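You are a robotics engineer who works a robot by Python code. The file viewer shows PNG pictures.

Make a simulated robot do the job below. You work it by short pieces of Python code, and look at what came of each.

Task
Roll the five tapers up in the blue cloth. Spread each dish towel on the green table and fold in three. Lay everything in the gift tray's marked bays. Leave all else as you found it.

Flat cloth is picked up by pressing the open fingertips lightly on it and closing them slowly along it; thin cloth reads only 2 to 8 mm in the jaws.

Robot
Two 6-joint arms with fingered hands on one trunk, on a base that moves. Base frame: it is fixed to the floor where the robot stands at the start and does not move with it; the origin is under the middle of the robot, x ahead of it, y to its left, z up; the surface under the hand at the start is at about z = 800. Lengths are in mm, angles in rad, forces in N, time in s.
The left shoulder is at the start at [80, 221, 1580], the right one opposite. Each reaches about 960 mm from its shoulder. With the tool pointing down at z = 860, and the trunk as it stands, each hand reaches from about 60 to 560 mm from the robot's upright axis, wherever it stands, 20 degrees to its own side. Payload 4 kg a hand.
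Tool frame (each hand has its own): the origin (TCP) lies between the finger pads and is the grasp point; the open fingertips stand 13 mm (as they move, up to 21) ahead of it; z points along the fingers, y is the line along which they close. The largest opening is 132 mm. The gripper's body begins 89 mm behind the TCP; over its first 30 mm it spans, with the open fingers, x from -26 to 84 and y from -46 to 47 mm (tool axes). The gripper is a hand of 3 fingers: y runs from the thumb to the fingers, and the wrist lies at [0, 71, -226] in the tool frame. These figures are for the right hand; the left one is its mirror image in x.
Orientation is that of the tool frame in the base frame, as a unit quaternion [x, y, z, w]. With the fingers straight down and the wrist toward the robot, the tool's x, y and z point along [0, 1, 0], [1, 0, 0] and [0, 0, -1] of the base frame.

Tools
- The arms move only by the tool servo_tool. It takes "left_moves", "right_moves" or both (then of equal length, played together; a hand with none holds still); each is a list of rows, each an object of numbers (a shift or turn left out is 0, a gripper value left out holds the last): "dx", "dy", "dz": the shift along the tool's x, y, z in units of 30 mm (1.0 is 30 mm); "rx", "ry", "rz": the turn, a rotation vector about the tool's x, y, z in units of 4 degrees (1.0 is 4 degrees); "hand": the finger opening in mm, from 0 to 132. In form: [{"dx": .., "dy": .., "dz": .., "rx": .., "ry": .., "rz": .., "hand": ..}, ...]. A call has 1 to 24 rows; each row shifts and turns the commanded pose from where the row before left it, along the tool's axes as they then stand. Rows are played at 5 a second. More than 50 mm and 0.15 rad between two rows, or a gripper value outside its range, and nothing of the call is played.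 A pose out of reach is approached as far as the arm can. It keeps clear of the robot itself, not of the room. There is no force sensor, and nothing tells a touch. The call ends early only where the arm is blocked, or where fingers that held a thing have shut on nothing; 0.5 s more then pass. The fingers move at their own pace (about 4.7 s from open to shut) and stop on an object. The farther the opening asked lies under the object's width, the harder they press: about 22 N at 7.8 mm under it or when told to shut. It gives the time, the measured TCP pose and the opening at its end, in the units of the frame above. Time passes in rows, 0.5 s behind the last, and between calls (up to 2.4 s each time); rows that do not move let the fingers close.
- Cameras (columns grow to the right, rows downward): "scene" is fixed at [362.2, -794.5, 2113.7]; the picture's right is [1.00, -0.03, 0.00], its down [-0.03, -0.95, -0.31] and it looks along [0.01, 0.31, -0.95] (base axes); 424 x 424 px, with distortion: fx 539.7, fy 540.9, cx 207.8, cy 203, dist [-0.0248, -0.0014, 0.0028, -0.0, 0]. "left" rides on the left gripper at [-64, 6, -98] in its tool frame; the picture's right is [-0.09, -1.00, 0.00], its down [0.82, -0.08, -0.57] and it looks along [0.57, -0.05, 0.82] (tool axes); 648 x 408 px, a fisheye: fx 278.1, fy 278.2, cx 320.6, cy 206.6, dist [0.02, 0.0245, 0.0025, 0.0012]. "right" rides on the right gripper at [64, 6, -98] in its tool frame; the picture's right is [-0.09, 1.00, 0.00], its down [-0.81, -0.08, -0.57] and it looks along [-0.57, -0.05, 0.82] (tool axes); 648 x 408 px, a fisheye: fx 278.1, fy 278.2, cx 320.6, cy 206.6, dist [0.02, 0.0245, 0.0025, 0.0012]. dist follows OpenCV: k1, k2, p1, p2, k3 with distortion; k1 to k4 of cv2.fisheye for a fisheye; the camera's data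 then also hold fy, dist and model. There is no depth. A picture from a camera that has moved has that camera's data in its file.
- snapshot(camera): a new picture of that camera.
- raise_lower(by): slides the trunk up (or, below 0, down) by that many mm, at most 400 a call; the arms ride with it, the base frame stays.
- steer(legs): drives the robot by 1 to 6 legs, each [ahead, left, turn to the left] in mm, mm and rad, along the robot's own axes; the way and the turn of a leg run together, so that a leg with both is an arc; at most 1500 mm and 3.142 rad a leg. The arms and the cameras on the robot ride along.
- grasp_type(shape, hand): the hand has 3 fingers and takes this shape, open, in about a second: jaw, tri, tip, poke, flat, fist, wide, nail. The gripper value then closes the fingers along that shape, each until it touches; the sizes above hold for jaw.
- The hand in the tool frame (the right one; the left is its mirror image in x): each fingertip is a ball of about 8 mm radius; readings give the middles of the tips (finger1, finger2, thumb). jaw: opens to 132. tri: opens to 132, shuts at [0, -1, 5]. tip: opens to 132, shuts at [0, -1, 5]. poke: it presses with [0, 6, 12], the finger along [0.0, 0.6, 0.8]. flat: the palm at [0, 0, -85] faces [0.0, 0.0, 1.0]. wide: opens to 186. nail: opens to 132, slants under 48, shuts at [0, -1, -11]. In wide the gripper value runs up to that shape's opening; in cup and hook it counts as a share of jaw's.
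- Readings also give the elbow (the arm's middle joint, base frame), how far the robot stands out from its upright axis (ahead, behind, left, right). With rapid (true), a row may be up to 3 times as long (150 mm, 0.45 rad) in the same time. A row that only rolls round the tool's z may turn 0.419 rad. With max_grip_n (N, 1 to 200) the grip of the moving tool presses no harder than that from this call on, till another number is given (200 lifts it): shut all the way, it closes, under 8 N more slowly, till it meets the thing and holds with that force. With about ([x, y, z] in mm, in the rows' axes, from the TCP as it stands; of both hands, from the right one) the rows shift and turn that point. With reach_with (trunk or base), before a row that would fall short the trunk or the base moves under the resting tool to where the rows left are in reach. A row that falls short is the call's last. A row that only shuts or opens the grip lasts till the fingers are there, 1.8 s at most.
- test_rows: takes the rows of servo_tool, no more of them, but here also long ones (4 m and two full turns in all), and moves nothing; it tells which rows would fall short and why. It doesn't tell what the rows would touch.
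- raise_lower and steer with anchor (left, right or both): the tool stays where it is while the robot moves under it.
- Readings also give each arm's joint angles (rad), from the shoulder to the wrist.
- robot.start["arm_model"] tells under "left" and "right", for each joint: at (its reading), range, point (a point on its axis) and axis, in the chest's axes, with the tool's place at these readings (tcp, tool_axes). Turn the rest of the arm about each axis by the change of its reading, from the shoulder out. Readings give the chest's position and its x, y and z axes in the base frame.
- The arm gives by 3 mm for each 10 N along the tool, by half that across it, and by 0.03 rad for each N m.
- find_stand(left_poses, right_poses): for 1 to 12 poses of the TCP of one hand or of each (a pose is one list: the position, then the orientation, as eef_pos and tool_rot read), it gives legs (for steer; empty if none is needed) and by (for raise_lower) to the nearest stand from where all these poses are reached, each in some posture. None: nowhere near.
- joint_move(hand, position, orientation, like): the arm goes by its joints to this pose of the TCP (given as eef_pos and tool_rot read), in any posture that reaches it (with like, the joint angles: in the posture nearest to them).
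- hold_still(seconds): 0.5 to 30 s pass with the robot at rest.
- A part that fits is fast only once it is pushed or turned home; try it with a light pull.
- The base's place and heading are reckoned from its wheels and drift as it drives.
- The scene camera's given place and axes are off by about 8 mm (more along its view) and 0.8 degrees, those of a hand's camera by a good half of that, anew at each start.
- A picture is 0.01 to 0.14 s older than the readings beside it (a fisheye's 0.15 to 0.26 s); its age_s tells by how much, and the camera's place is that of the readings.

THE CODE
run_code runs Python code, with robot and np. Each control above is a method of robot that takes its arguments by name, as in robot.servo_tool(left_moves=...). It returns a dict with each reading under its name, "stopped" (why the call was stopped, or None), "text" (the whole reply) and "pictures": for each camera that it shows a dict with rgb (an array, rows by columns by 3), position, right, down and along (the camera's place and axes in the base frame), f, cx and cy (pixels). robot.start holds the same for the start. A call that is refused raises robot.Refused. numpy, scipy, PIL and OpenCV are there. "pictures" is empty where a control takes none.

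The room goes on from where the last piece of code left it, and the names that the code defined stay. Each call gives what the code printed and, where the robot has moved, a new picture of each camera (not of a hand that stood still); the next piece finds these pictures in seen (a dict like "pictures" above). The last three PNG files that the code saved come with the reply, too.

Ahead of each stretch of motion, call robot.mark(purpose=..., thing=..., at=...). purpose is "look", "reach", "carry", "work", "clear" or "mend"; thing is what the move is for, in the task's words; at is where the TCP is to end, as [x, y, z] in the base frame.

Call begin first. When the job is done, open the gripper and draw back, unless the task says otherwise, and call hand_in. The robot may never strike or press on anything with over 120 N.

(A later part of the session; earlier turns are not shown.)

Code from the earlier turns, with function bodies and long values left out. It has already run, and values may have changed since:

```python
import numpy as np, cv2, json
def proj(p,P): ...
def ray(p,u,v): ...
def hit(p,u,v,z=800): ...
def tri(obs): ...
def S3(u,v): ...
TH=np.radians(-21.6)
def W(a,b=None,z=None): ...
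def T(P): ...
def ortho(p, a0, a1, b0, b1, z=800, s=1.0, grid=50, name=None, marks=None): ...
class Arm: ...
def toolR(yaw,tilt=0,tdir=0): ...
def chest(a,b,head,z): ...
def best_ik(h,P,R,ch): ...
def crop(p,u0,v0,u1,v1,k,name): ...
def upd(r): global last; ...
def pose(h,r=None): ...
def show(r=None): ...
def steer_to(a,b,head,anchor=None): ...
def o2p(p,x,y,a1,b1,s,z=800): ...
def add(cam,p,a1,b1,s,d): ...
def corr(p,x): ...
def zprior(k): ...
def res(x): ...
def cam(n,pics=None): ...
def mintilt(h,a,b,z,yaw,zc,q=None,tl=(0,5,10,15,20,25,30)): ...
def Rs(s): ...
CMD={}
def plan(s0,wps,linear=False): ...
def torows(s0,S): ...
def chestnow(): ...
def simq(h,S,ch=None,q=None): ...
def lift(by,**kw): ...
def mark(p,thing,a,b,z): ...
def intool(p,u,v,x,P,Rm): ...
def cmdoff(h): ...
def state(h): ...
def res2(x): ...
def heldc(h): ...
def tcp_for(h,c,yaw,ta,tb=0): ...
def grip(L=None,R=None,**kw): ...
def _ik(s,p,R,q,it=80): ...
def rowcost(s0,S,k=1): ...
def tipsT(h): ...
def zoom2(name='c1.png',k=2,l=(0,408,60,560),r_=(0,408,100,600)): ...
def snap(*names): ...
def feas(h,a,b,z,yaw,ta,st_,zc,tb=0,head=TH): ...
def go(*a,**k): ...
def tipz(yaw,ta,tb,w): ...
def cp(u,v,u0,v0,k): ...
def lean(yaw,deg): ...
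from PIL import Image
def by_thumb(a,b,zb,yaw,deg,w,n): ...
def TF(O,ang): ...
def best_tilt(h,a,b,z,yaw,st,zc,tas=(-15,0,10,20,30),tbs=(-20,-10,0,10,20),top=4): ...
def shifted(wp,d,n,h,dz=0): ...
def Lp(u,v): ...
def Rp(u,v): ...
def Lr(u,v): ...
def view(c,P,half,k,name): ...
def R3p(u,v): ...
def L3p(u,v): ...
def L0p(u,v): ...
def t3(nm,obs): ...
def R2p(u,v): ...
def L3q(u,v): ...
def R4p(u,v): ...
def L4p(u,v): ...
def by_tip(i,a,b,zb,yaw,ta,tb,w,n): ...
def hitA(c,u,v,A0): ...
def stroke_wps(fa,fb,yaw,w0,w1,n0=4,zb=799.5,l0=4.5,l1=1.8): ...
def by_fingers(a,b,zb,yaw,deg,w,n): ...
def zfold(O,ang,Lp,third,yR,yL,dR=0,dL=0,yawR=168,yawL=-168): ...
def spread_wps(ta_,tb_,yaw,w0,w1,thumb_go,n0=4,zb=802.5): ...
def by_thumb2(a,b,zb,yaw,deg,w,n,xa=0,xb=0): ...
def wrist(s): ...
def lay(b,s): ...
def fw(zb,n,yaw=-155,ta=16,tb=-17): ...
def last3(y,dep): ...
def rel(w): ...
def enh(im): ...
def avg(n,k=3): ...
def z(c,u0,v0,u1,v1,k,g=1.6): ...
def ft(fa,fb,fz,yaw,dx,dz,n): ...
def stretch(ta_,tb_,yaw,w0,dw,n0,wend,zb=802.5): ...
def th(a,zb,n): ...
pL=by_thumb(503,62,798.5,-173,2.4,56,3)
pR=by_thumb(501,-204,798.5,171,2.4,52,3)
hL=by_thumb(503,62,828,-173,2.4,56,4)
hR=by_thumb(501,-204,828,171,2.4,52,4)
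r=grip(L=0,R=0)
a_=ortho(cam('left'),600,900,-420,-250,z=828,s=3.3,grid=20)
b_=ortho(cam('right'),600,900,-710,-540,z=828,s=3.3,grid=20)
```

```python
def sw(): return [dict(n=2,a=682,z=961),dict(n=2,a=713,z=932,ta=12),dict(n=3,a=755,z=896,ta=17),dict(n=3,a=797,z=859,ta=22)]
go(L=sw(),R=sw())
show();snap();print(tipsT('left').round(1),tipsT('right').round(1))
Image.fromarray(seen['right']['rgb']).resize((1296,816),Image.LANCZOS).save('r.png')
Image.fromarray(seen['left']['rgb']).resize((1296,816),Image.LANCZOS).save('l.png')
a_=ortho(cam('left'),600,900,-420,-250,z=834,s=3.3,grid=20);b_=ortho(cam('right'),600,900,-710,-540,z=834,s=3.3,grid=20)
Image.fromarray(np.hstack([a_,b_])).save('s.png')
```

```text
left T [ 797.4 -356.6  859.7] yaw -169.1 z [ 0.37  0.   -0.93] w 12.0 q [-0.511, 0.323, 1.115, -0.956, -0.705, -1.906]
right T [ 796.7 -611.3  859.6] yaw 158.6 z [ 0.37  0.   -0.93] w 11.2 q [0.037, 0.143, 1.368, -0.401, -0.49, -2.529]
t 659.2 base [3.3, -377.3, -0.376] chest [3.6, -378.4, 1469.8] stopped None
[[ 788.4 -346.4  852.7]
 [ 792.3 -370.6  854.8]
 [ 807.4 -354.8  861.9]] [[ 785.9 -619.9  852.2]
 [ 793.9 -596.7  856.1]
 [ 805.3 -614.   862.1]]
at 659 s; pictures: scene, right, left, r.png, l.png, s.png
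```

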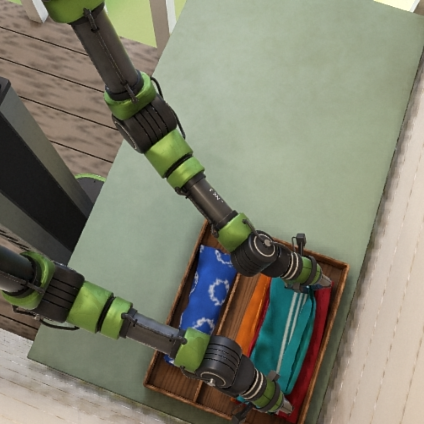

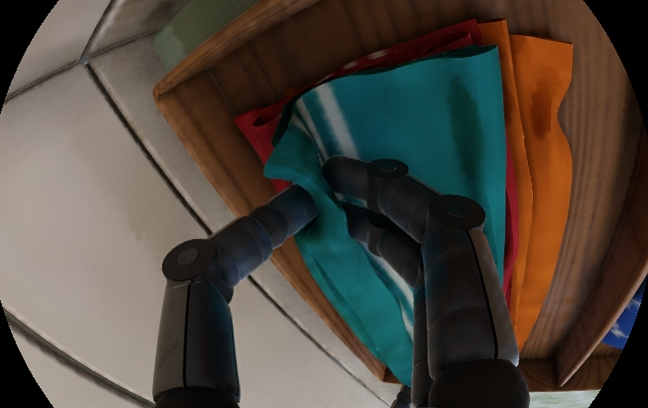

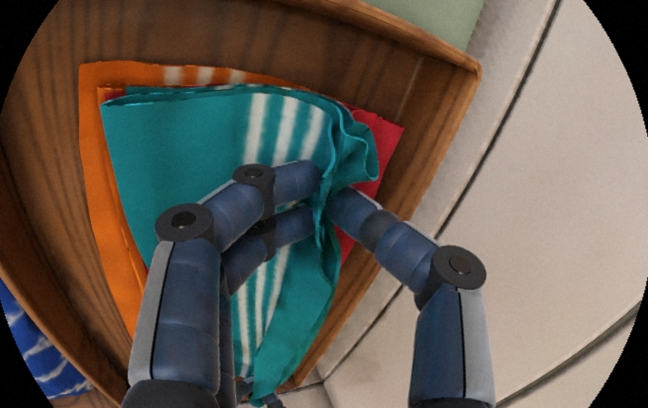

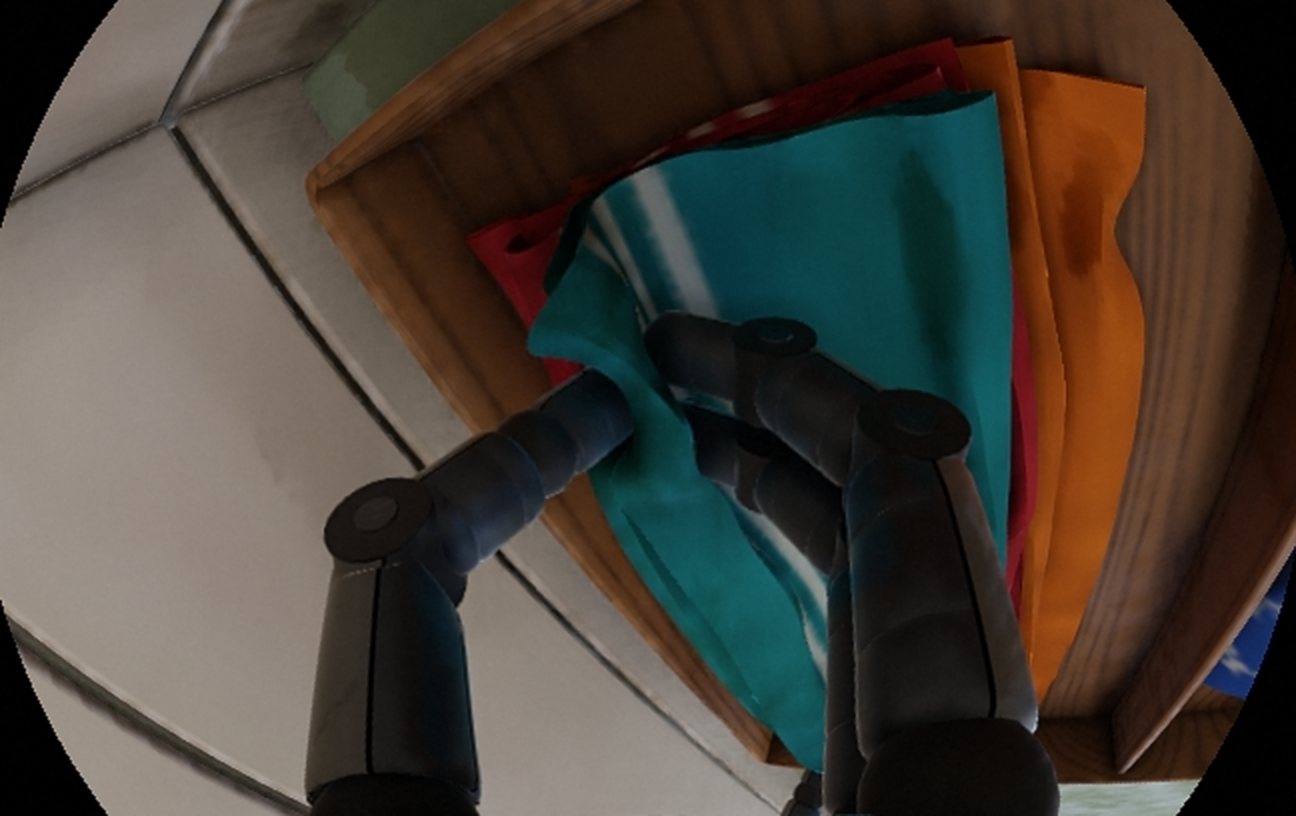

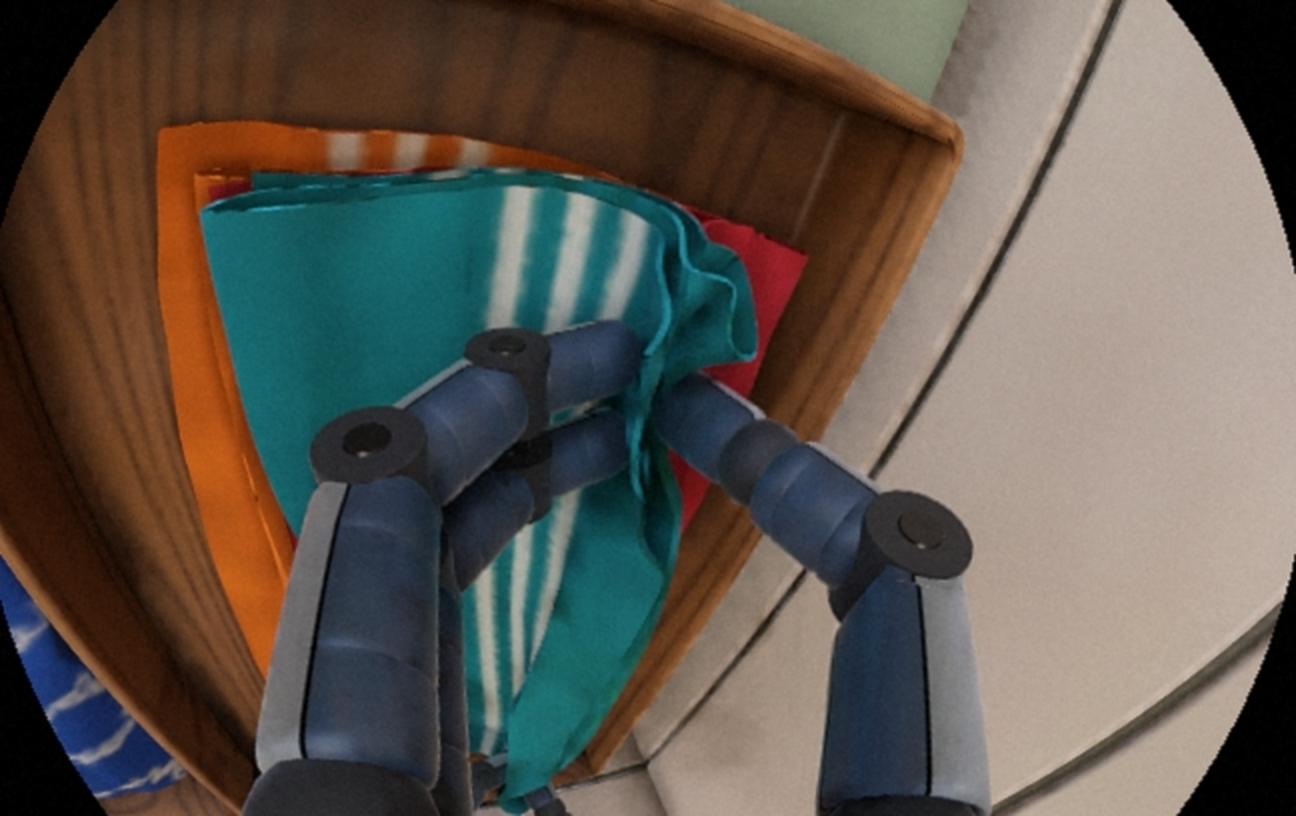

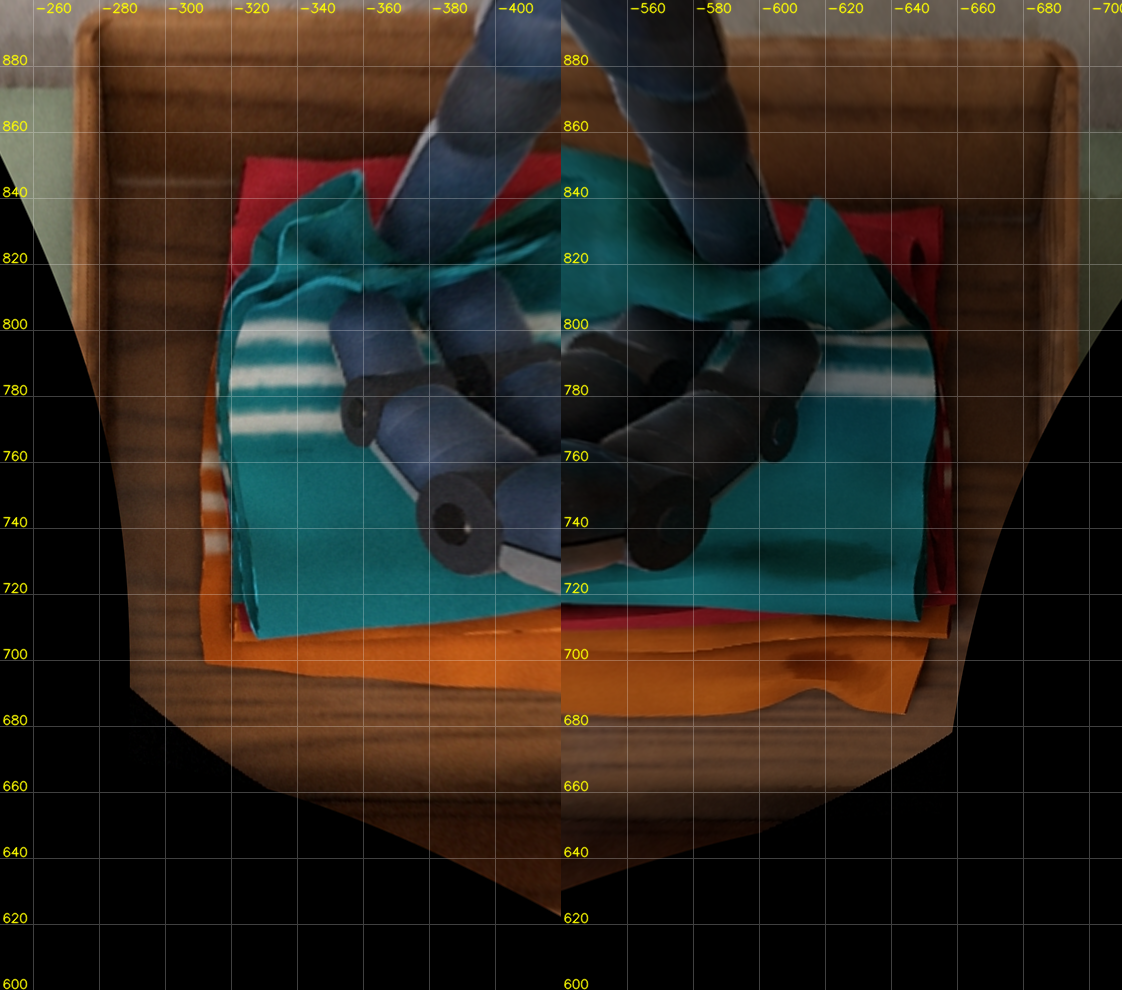

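```python
def sw(d): return [dict(n=3,a=750,z=905,ta=17),dict(n=3,a=700,z=958,ta=11),dict(n=2,a=668+d,z=964,ta=10),dict(n=2,a=668+d,z=950),dict(n=2,a=692+d,z=929,ta=12),dict(n=3,a=737+d,z=892,ta=17),dict(n=3,a=781+d,z=854,ta=22)]
mark('carry','folded teal dish towel',781,-484,854)
go(L=sw(0),R=sw(1))
show();snap();print(tipsT('left').round(1),tipsT('right').round(1))
Image.fromarray(seen['right']['rgb']).resize((1296,816),Image.LANCZOS).save('r.png')
Image.fromarray(seen['left']['rgb']).resize((1296,816),Image.LANCZOS).save('l.png')
a_=ortho(cam('left'),600,900,-420,-250,z=830,s=3.3,grid=20);b_=ortho(cam('right'),600,900,-710,-540,z=830,s=3.3,grid=20)
Image.fromarray(np.hstack([a_,b_])).save('s.png')
```

```text
left T [ 781.4 -356.5  854.8] yaw -169.1 z [ 0.38  0.   -0.93] w 11.7 q [-0.527, 0.283, 1.161, -0.96, -0.723, -1.897]
right T [ 782.8 -611.1  853.7] yaw 158.7 z [ 0.37  0.   -0.93] w 11.2 q [0.038, 0.106, 1.396, -0.401, -0.48, -2.529]
t 663.5 base [3.3, -377.3, -0.376] chest [3.6, -378.5, 1469.8] stopped None
[[ 772.4 -346.2  847.9]
 [ 776.3 -370.4  849.9]
 [ 791.4 -354.7  857. ]] [[ 772.2 -619.8  846.2]
 [ 780.1 -596.6  850.2]
 [ 791.5 -613.8  856.2]]
at 664 s; pictures: scene, right, left, r.png, l.png, s.png
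```

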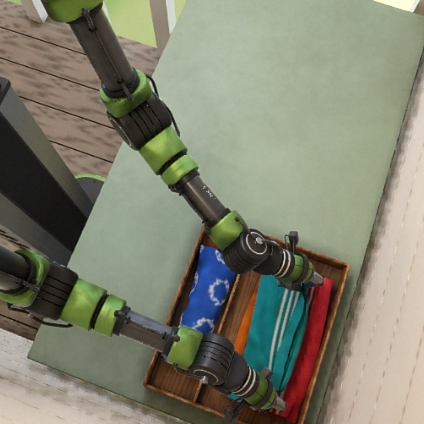

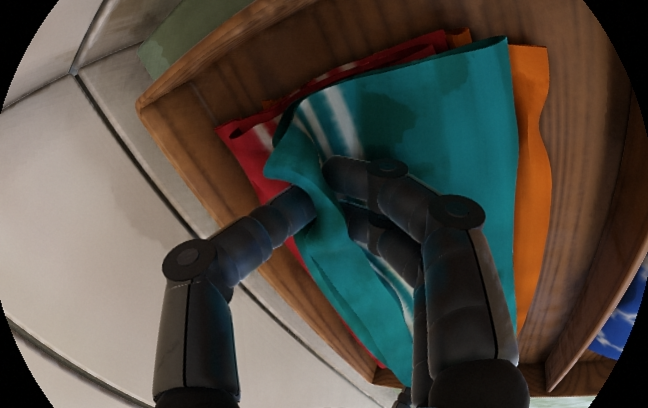

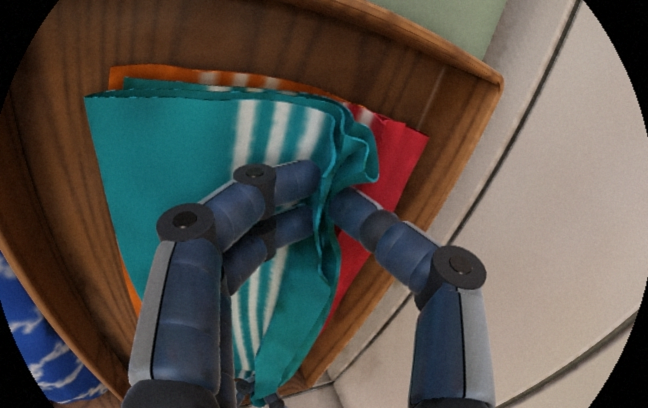

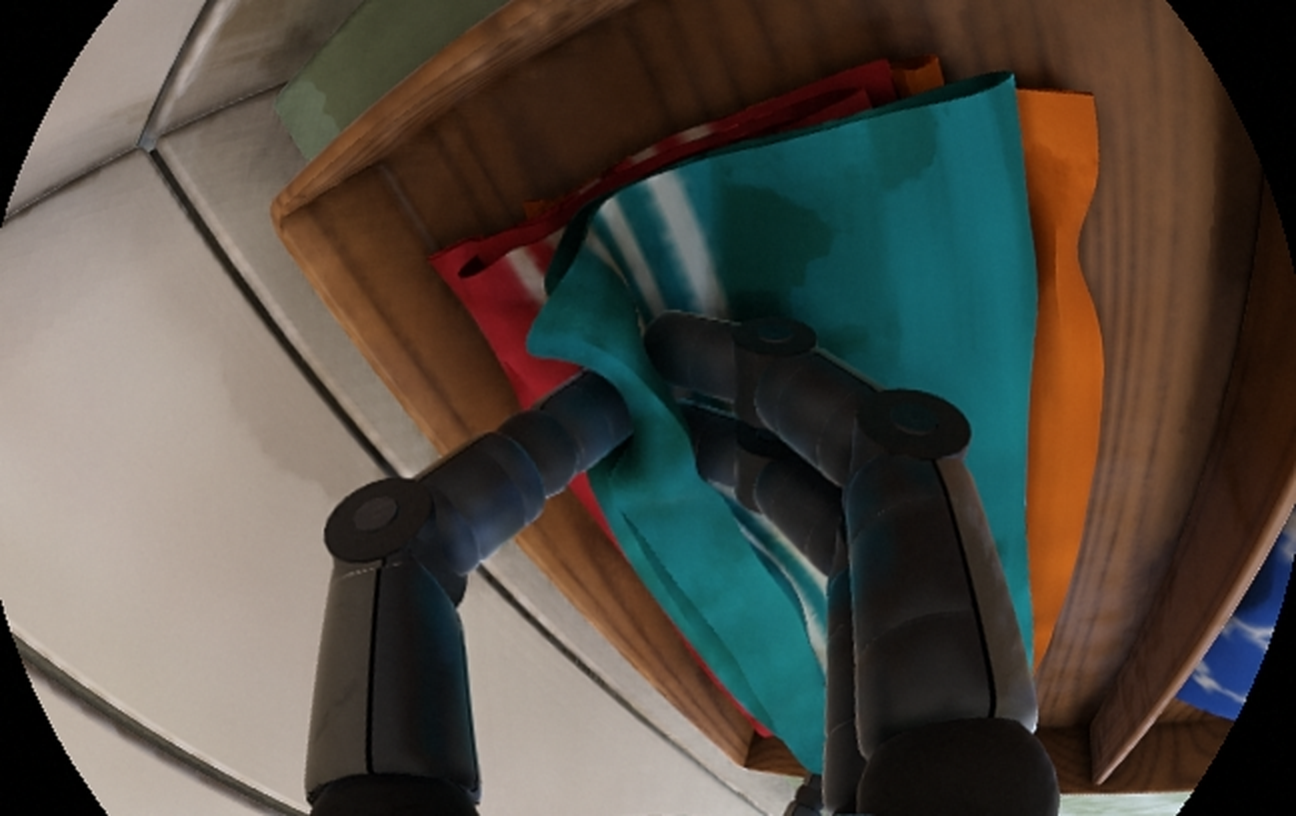

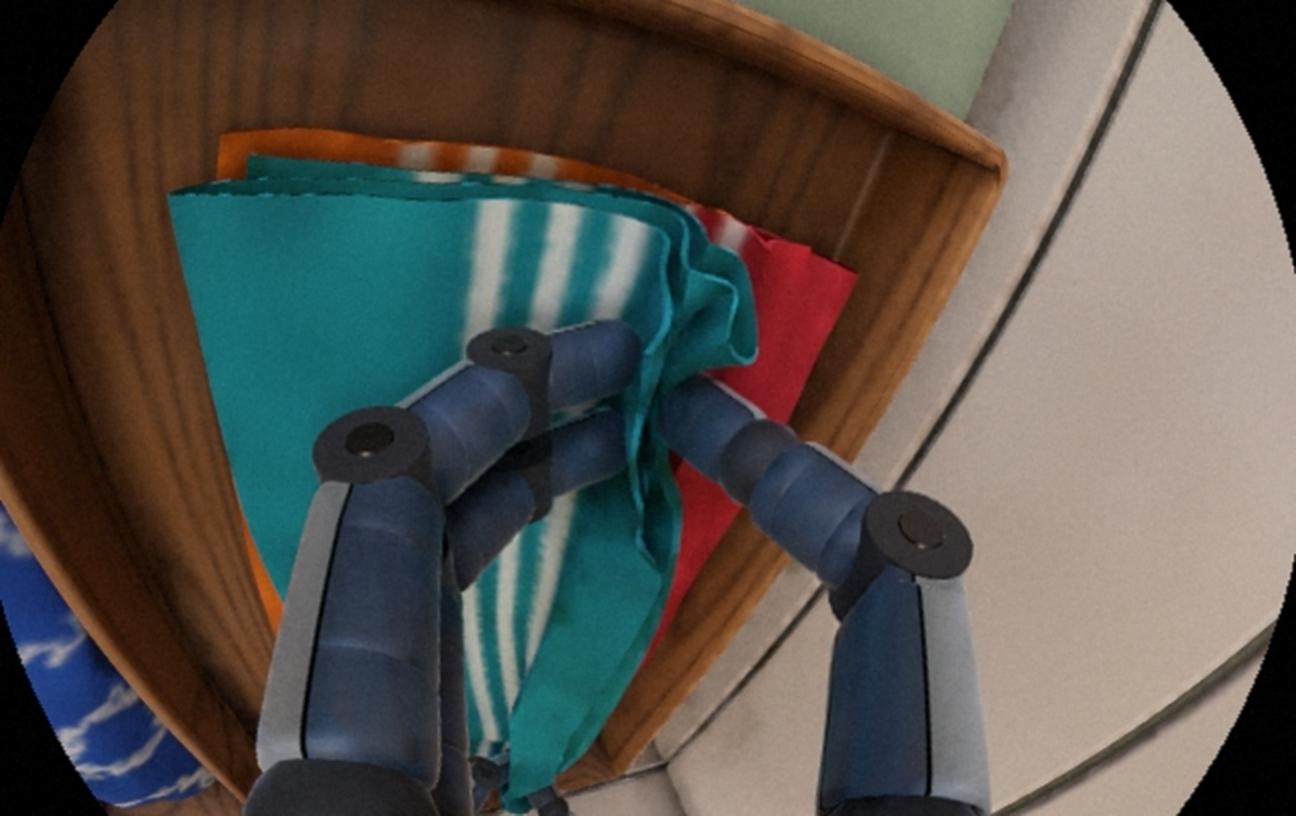

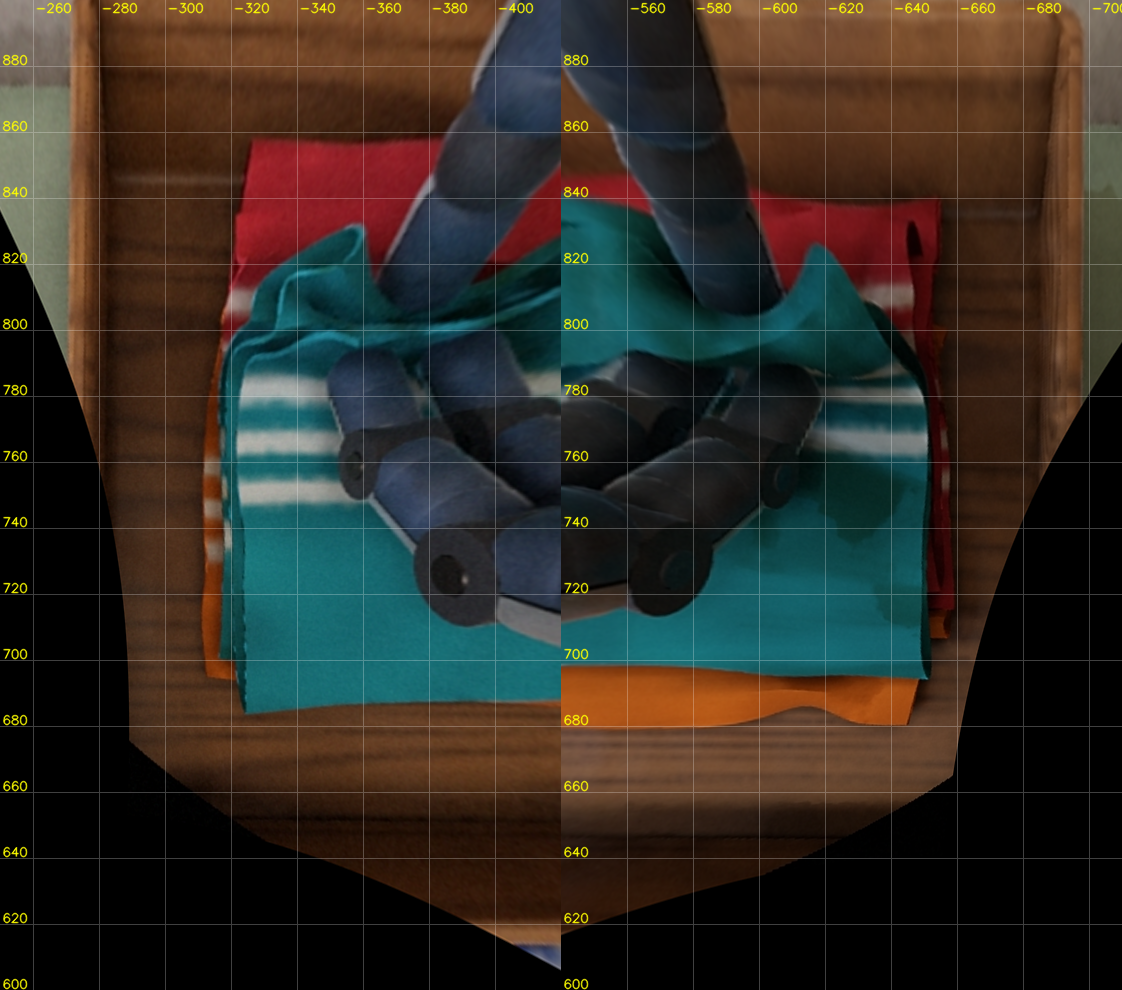

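```python
def rel(a): return [dict(n=7,a=a+8,z=858,h=40),dict(n=2,a=a+10,z=885),dict(n=3,a=772,z=935,ta=14)]
mark('clear','folded teal dish towel',772,-484,935)
go(L=rel(781),R=rel(782))
show();snap()
Image.fromarray(np.clip(seen['right']['rgb']*1.4,0,255).astype(np.uint8)).resize((1296,816),Image.LANCZOS).save('r.png')
Image.fromarray(seen['left']['rgb']).resize((1296,816),Image.LANCZOS).save('l.png')
a_=ortho(cam('left'),600,900,-460,-250,z=834,s=3,grid=20);b_=ortho(cam('right'),600,900,-710,-500,z=834,s=3,grid=20)
Image.fromarray(np.clip(np.hstack([a_,b_])*1.4,0,255).astype(np.uint8)).save('s.png')
```

```text
left T [ 772.2 -356.7  935.7] yaw -170.0 z [ 0.25  0.   -0.97] w 40.6 q [-0.51, 0.293, 1.435, -0.627, -0.988, -2.299]
right T [ 772.2 -611.1  934.8] yaw 159.5 z [ 0.24  0.01 -0.97] w 40.8 q [0.038, 0.138, 1.646, -0.241, -0.878, -2.735]
t 667.3 base [3.3, -377.3, -0.376] chest [3.7, -378.5, 1469.8] stopped None
at 667 s; pictures: scene, right, left, r.png, l.png, s.png
```

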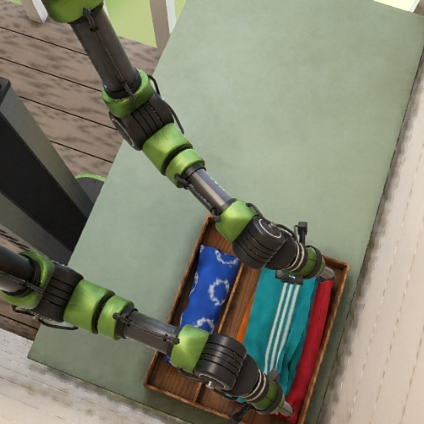

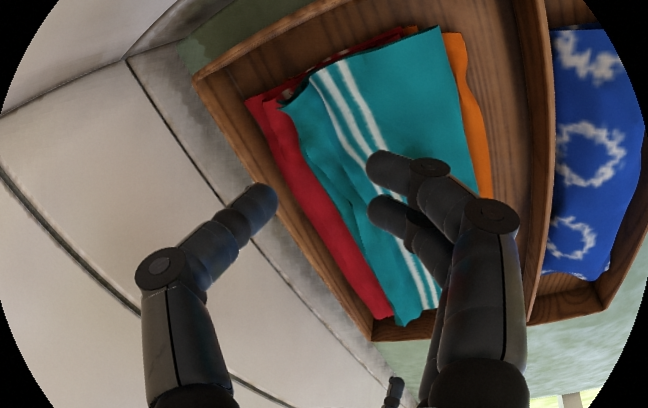

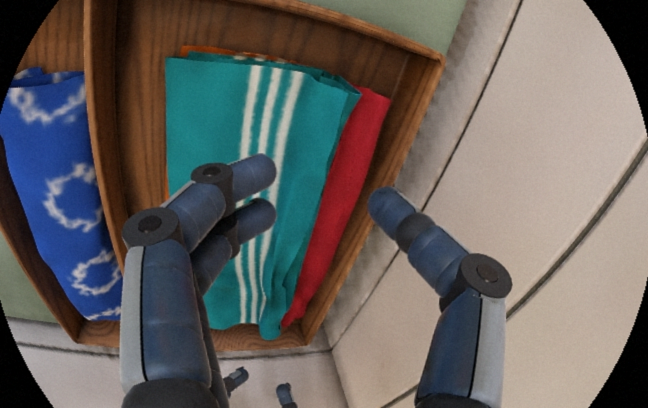

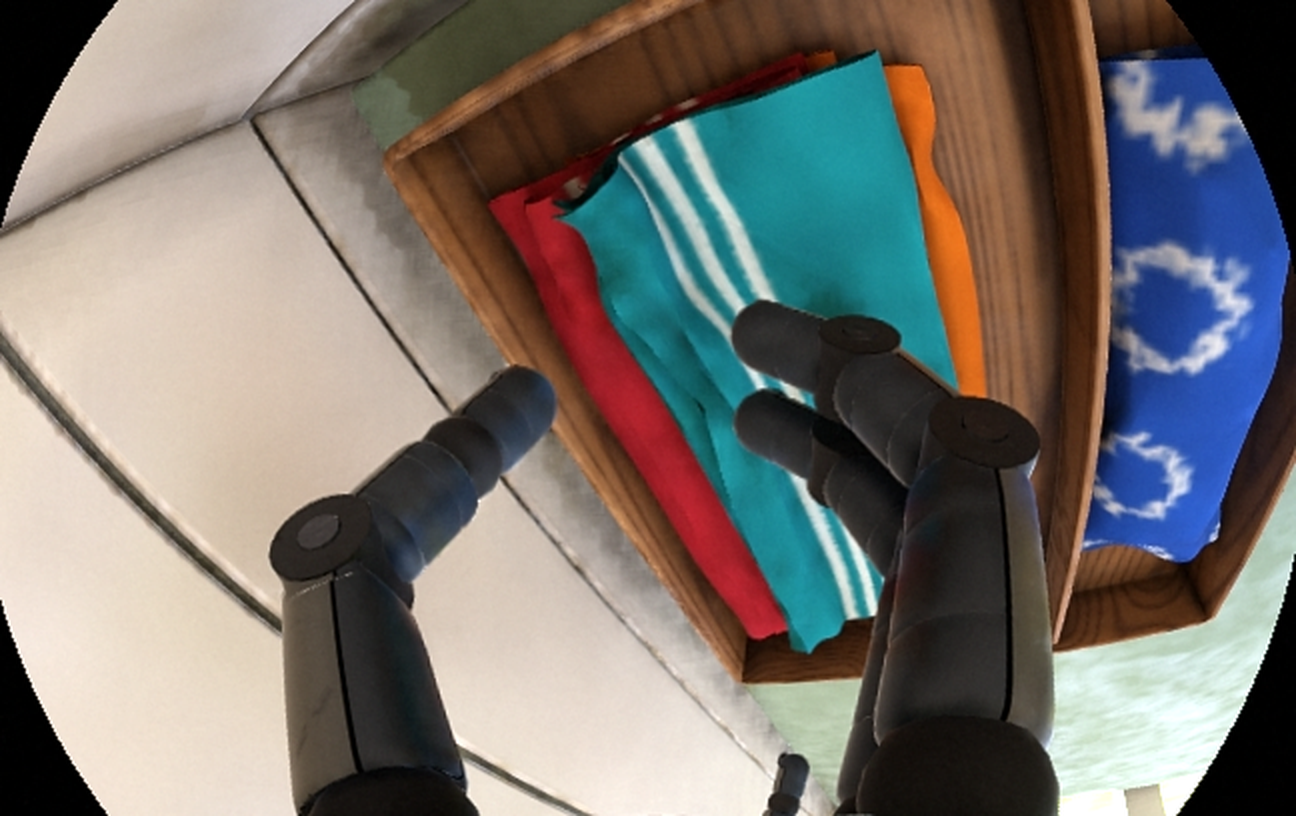

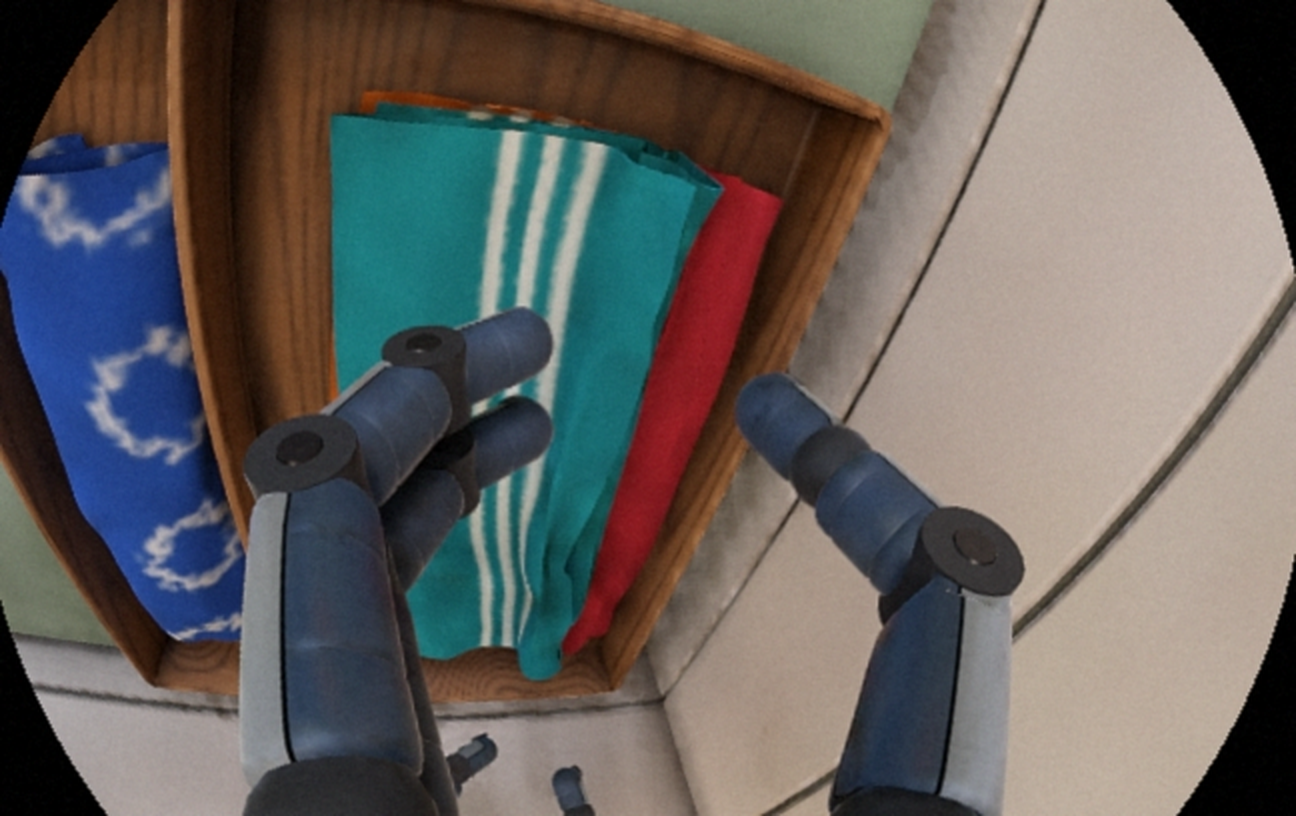

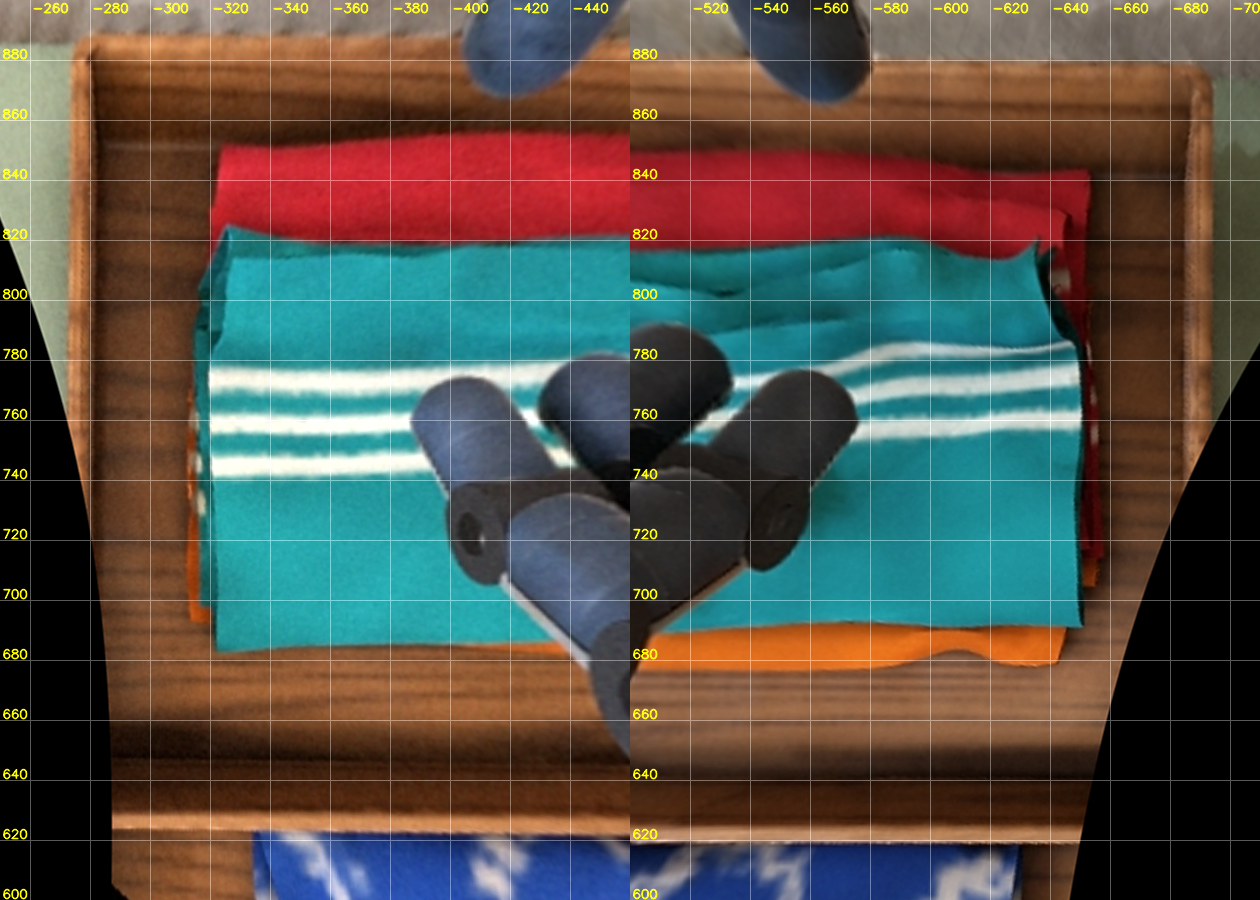

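```python
cr,cl=avg('right'),avg('left')
Image.fromarray(np.vstack([z(cr,235,50,355,130,9,2.0),z(cl,285,50,405,130,9,1.5)])).save('r.png')
Image.fromarray(np.vstack([z(cl,215,285,325,355,9,1.6),z(cr,350,275,460,345,9,2.0)])).save('l.png')
t3('Lpeak',[(cl,722/2,187/2),(cr,808/2,654/2)])
t3('Rpeak',[(cr,560/2,216/2),(cl,545/2,680/2)])
```

```text
Lpeak [ 807.  -321.   856.1] [np.float64(9.6), np.float64(4.7)]
Rpeak [ 802.3 -641.1  864. ] [np.float64(0.4), np.float64(0.2)]
at 667 s; pictures: r.png, l.png
```

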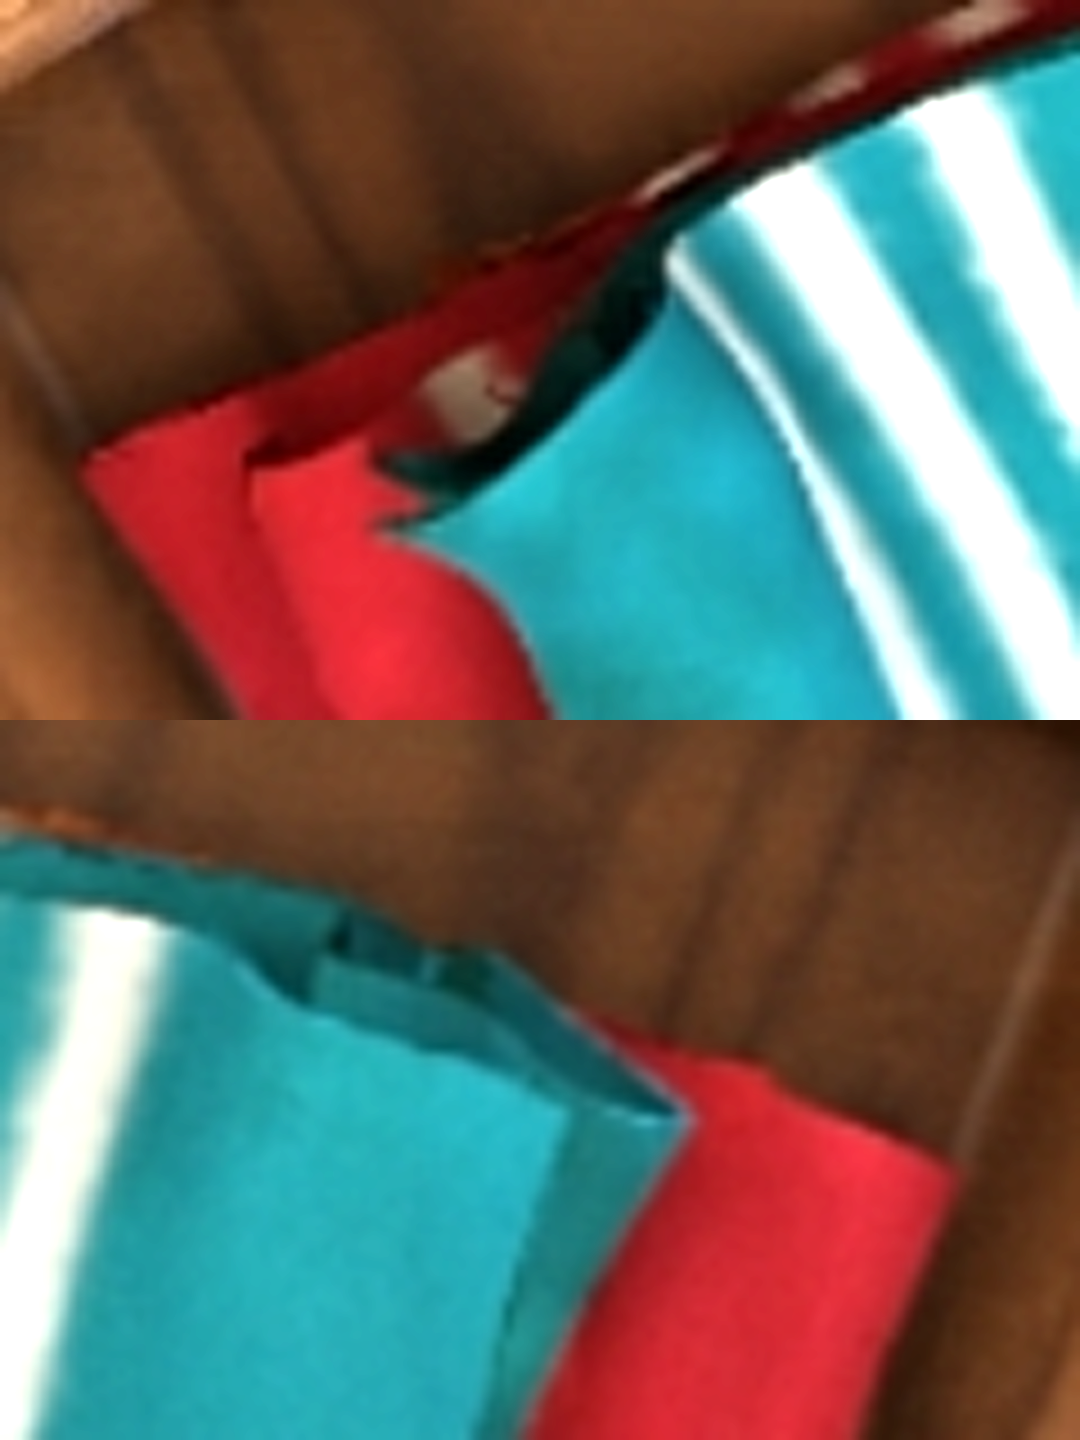

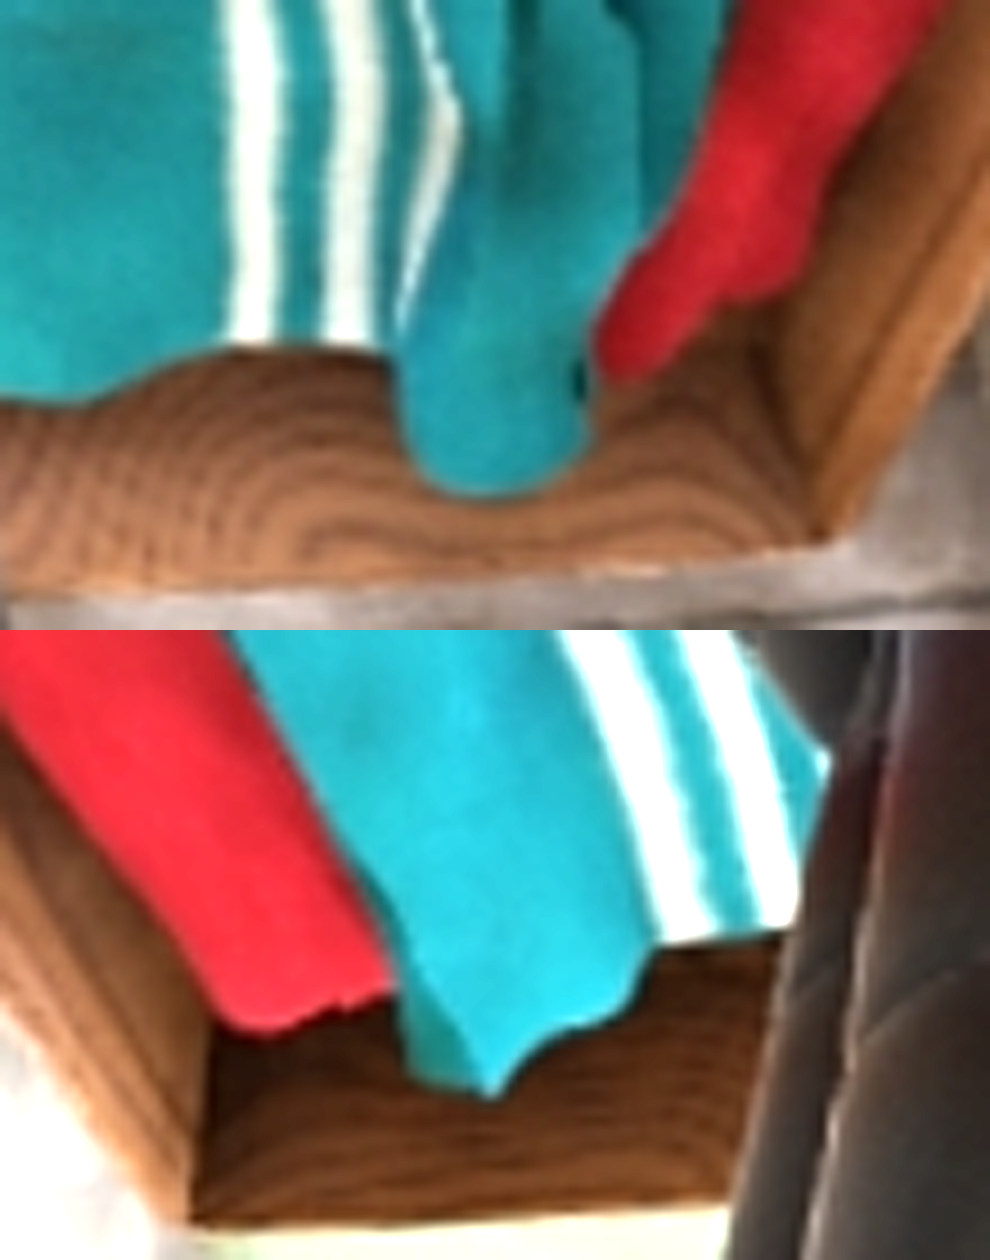

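```python
for lean_ in (8,14):
  for yl,yr in((-160,150),(-140,135)):
    Lw=[by_thumb(803,-338,885,yl,lean_,30,5),by_thumb(840,-338,825,yl,lean_,30,4)];Rw=[by_thumb(797,-626,885,yr,lean_,30,5),by_thumb(828,-626,825,yr,lean_,30,4)]
    print(lean_,yl,yr);S=go(L=Lw,R=Rw,dry=True)
```

```text
8 -160 150
left n 9 ikerr 5.9 at [8] qmin [-0.49  0.34  0.3  -0.58 -1.18 -2.32] qmax [-0.39  0.85  1.37 -0.41 -0.78 -2.09] dq 0.28
right n 9 ikerr 0.0 at [] qmin [ 0.04  0.19  0.85 -0.31 -1.17 -2.72] qmax [ 0.05  0.55  1.59 -0.24 -0.92 -2.53] dq 0.13
left hand would fall short: row 9 (row 9: the arm is stretched; short by 5.0 mm and 0.0 rad; the last pose is in reach with the trunk moved by -150.0 mm; with reach_with the robot looks for a place from which the rows are in reach)

8 -140 135
left n 10 ikerr 17.8 at [8, 9] qmin [-0.5   0.34  0.3  -0.62 -1.3  -2.24] qmax [-0.41  0.87  1.37 -0.52 -0.95 -1.72] dq 0.26
right n 10 ikerr 0.0 at [] qmin [ 0.02  0.18  0.78 -0.45 -1.24 -2.67] qmax [ 0.04  0.59  1.59 -0.27 -0.94 -2.2 ] dq 0.13
left hand would fall short: row 9, 10 (row 9: the arm is stretched; short by 10.0 mm and 0.0 rad; the last pose is in reach with the trunk moved by -50.0 mm; with reach_with the robot looks for a place from which the rows are in reach)

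14 -160 150
left n 9 ikerr 17.1 at [7, 8] qmin [-0.49  0.35  0.3  -0.56 -1.22 -2.35] qmax [-0.36  0.88  1.37 -0.32 -0.82 -2.21] dq 0.24
right n 9 ikerr 0.0 at [] qmin [ 0.05  0.19  0.69 -0.24 -1.23 -2.73] qmax [ 0.07  0.65  1.58 -0.2  -0.94 -2.58] dq 0.15
left hand would fall short: row 8, 9 (row 8: the arm is stretched; short by 8.0 mm and 0.0 rad; the last pose is in reach with the trunk moved by -50.0 mm; with reach_with the robot looks for a place from which the rows are in reach)

14 -140 135
left n 10 ikerr 23.8 at [8, 9] qmin [-0.49  0.35  0.3  -0.59 -1.31 -2.25] qmax [-0.37  0.9   1.36 -0.42 -0.96 -1.82] dq 0.36
right n 10 ikerr 0.0 at [] qmin [ 0.04  0.19  0.64 -0.36 -1.29 -2.68] qmax [ 0.06  0.68  1.58 -0.25 -0.96 -2.26] dq 0.15
left hand would fall short: row 9, 10 (row 9: the arm is stretched; short by 18.0 mm and 0.0 rad; the last pose is in reach with the trunk moved by -50.0 mm; with reach_with the robot looks for a place from which the rows are in reach)
at 667 s; pictures: scene
```

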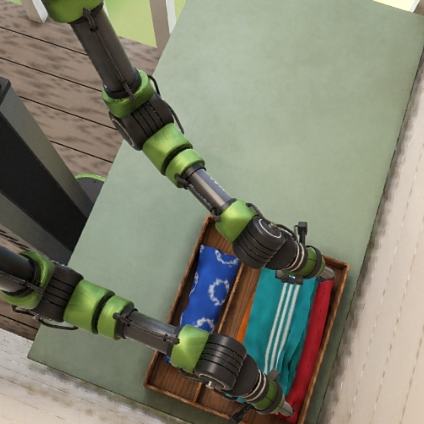

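```python
def pat(a0,a1,dw,b,yaw,tb=0,n0=4):
    f=lambda a,zb,w,n: by_thumb2(a,b,zb,yaw,0,w,n,xb=tb)
    p=[f(a0,874,40,n0),f(a0+.45*(a1-a0),850,40,2),f(a1,826,40,3),f(a1+dw,825.5,40+dw,3)]
    p[-1]['h']=40+dw+10
    return p+[dict(n=2,z=p[-1]['z']+24,a=p[-1]['a']-3),dict(n=3,z=p[-1]['z']+62,a=p[-1]['a']-14,h=40)]
Lw=pat(797,823,13,-340,-168);Rw=pat(793,817,12,-625,158)
S=go(L=Lw,R=Rw,dry=True)
mark('work','teal dish towel (press the edge flat)',Rw[3]['a'],Rw[3]['b'],Rw[3]['z'])
go(L=Lw,R=Rw)
show();snap()
Image.fromarray(np.clip(seen['right']['rgb']*1.4,0,255).astype(np.uint8)).resize((1296,816),Image.LANCZOS).save('r.png')
Image.fromarray(seen['left']['rgb']).resize((1296,816),Image.LANCZOS).save('l.png')
a_=ortho(cam('left'),600,900,-460,-250,z=834,s=3,grid=20);b_=ortho(cam('right'),600,900,-710,-500,z=834,s=3,grid=20)
Image.fromarray(np.clip(np.hstack([a_,b_])*1.4,0,255).astype(np.uint8)).save('s.png')
```

```text
left n 17 ikerr 0.1 at [] qmin [-0.5   0.33  0.74 -0.59 -1.06 -2.37] qmax [-0.43  0.6   1.37 -0.46 -0.82 -2.23] dq 0.09
right n 17 ikerr 0.2 at [] qmin [ 0.03  0.17  1.07 -0.31 -1.02 -2.74] qmax [ 0.04  0.39  1.59 -0.24 -0.82 -2.65] dq 0.08
every row is in reach

left T [ 788.  -346.5  899.3] yaw -167.8 z [-0. -0. -1.] w 38.5 q [-0.435, 0.475, 1.129, -0.459, -1.063, -2.379]
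right T [ 783.3 -612.3  899.2] yaw 158.0 z [ 0. -0. -1.] w 39.8 q [0.026, 0.311, 1.375, -0.265, -1.03, -2.726]
t 671.3 base [3.3, -377.3, -0.376] chest [4.4, -378.9, 1469.8] stopped None
at 671 s; pictures: scene, right, left, r.png, l.png, s.png
```

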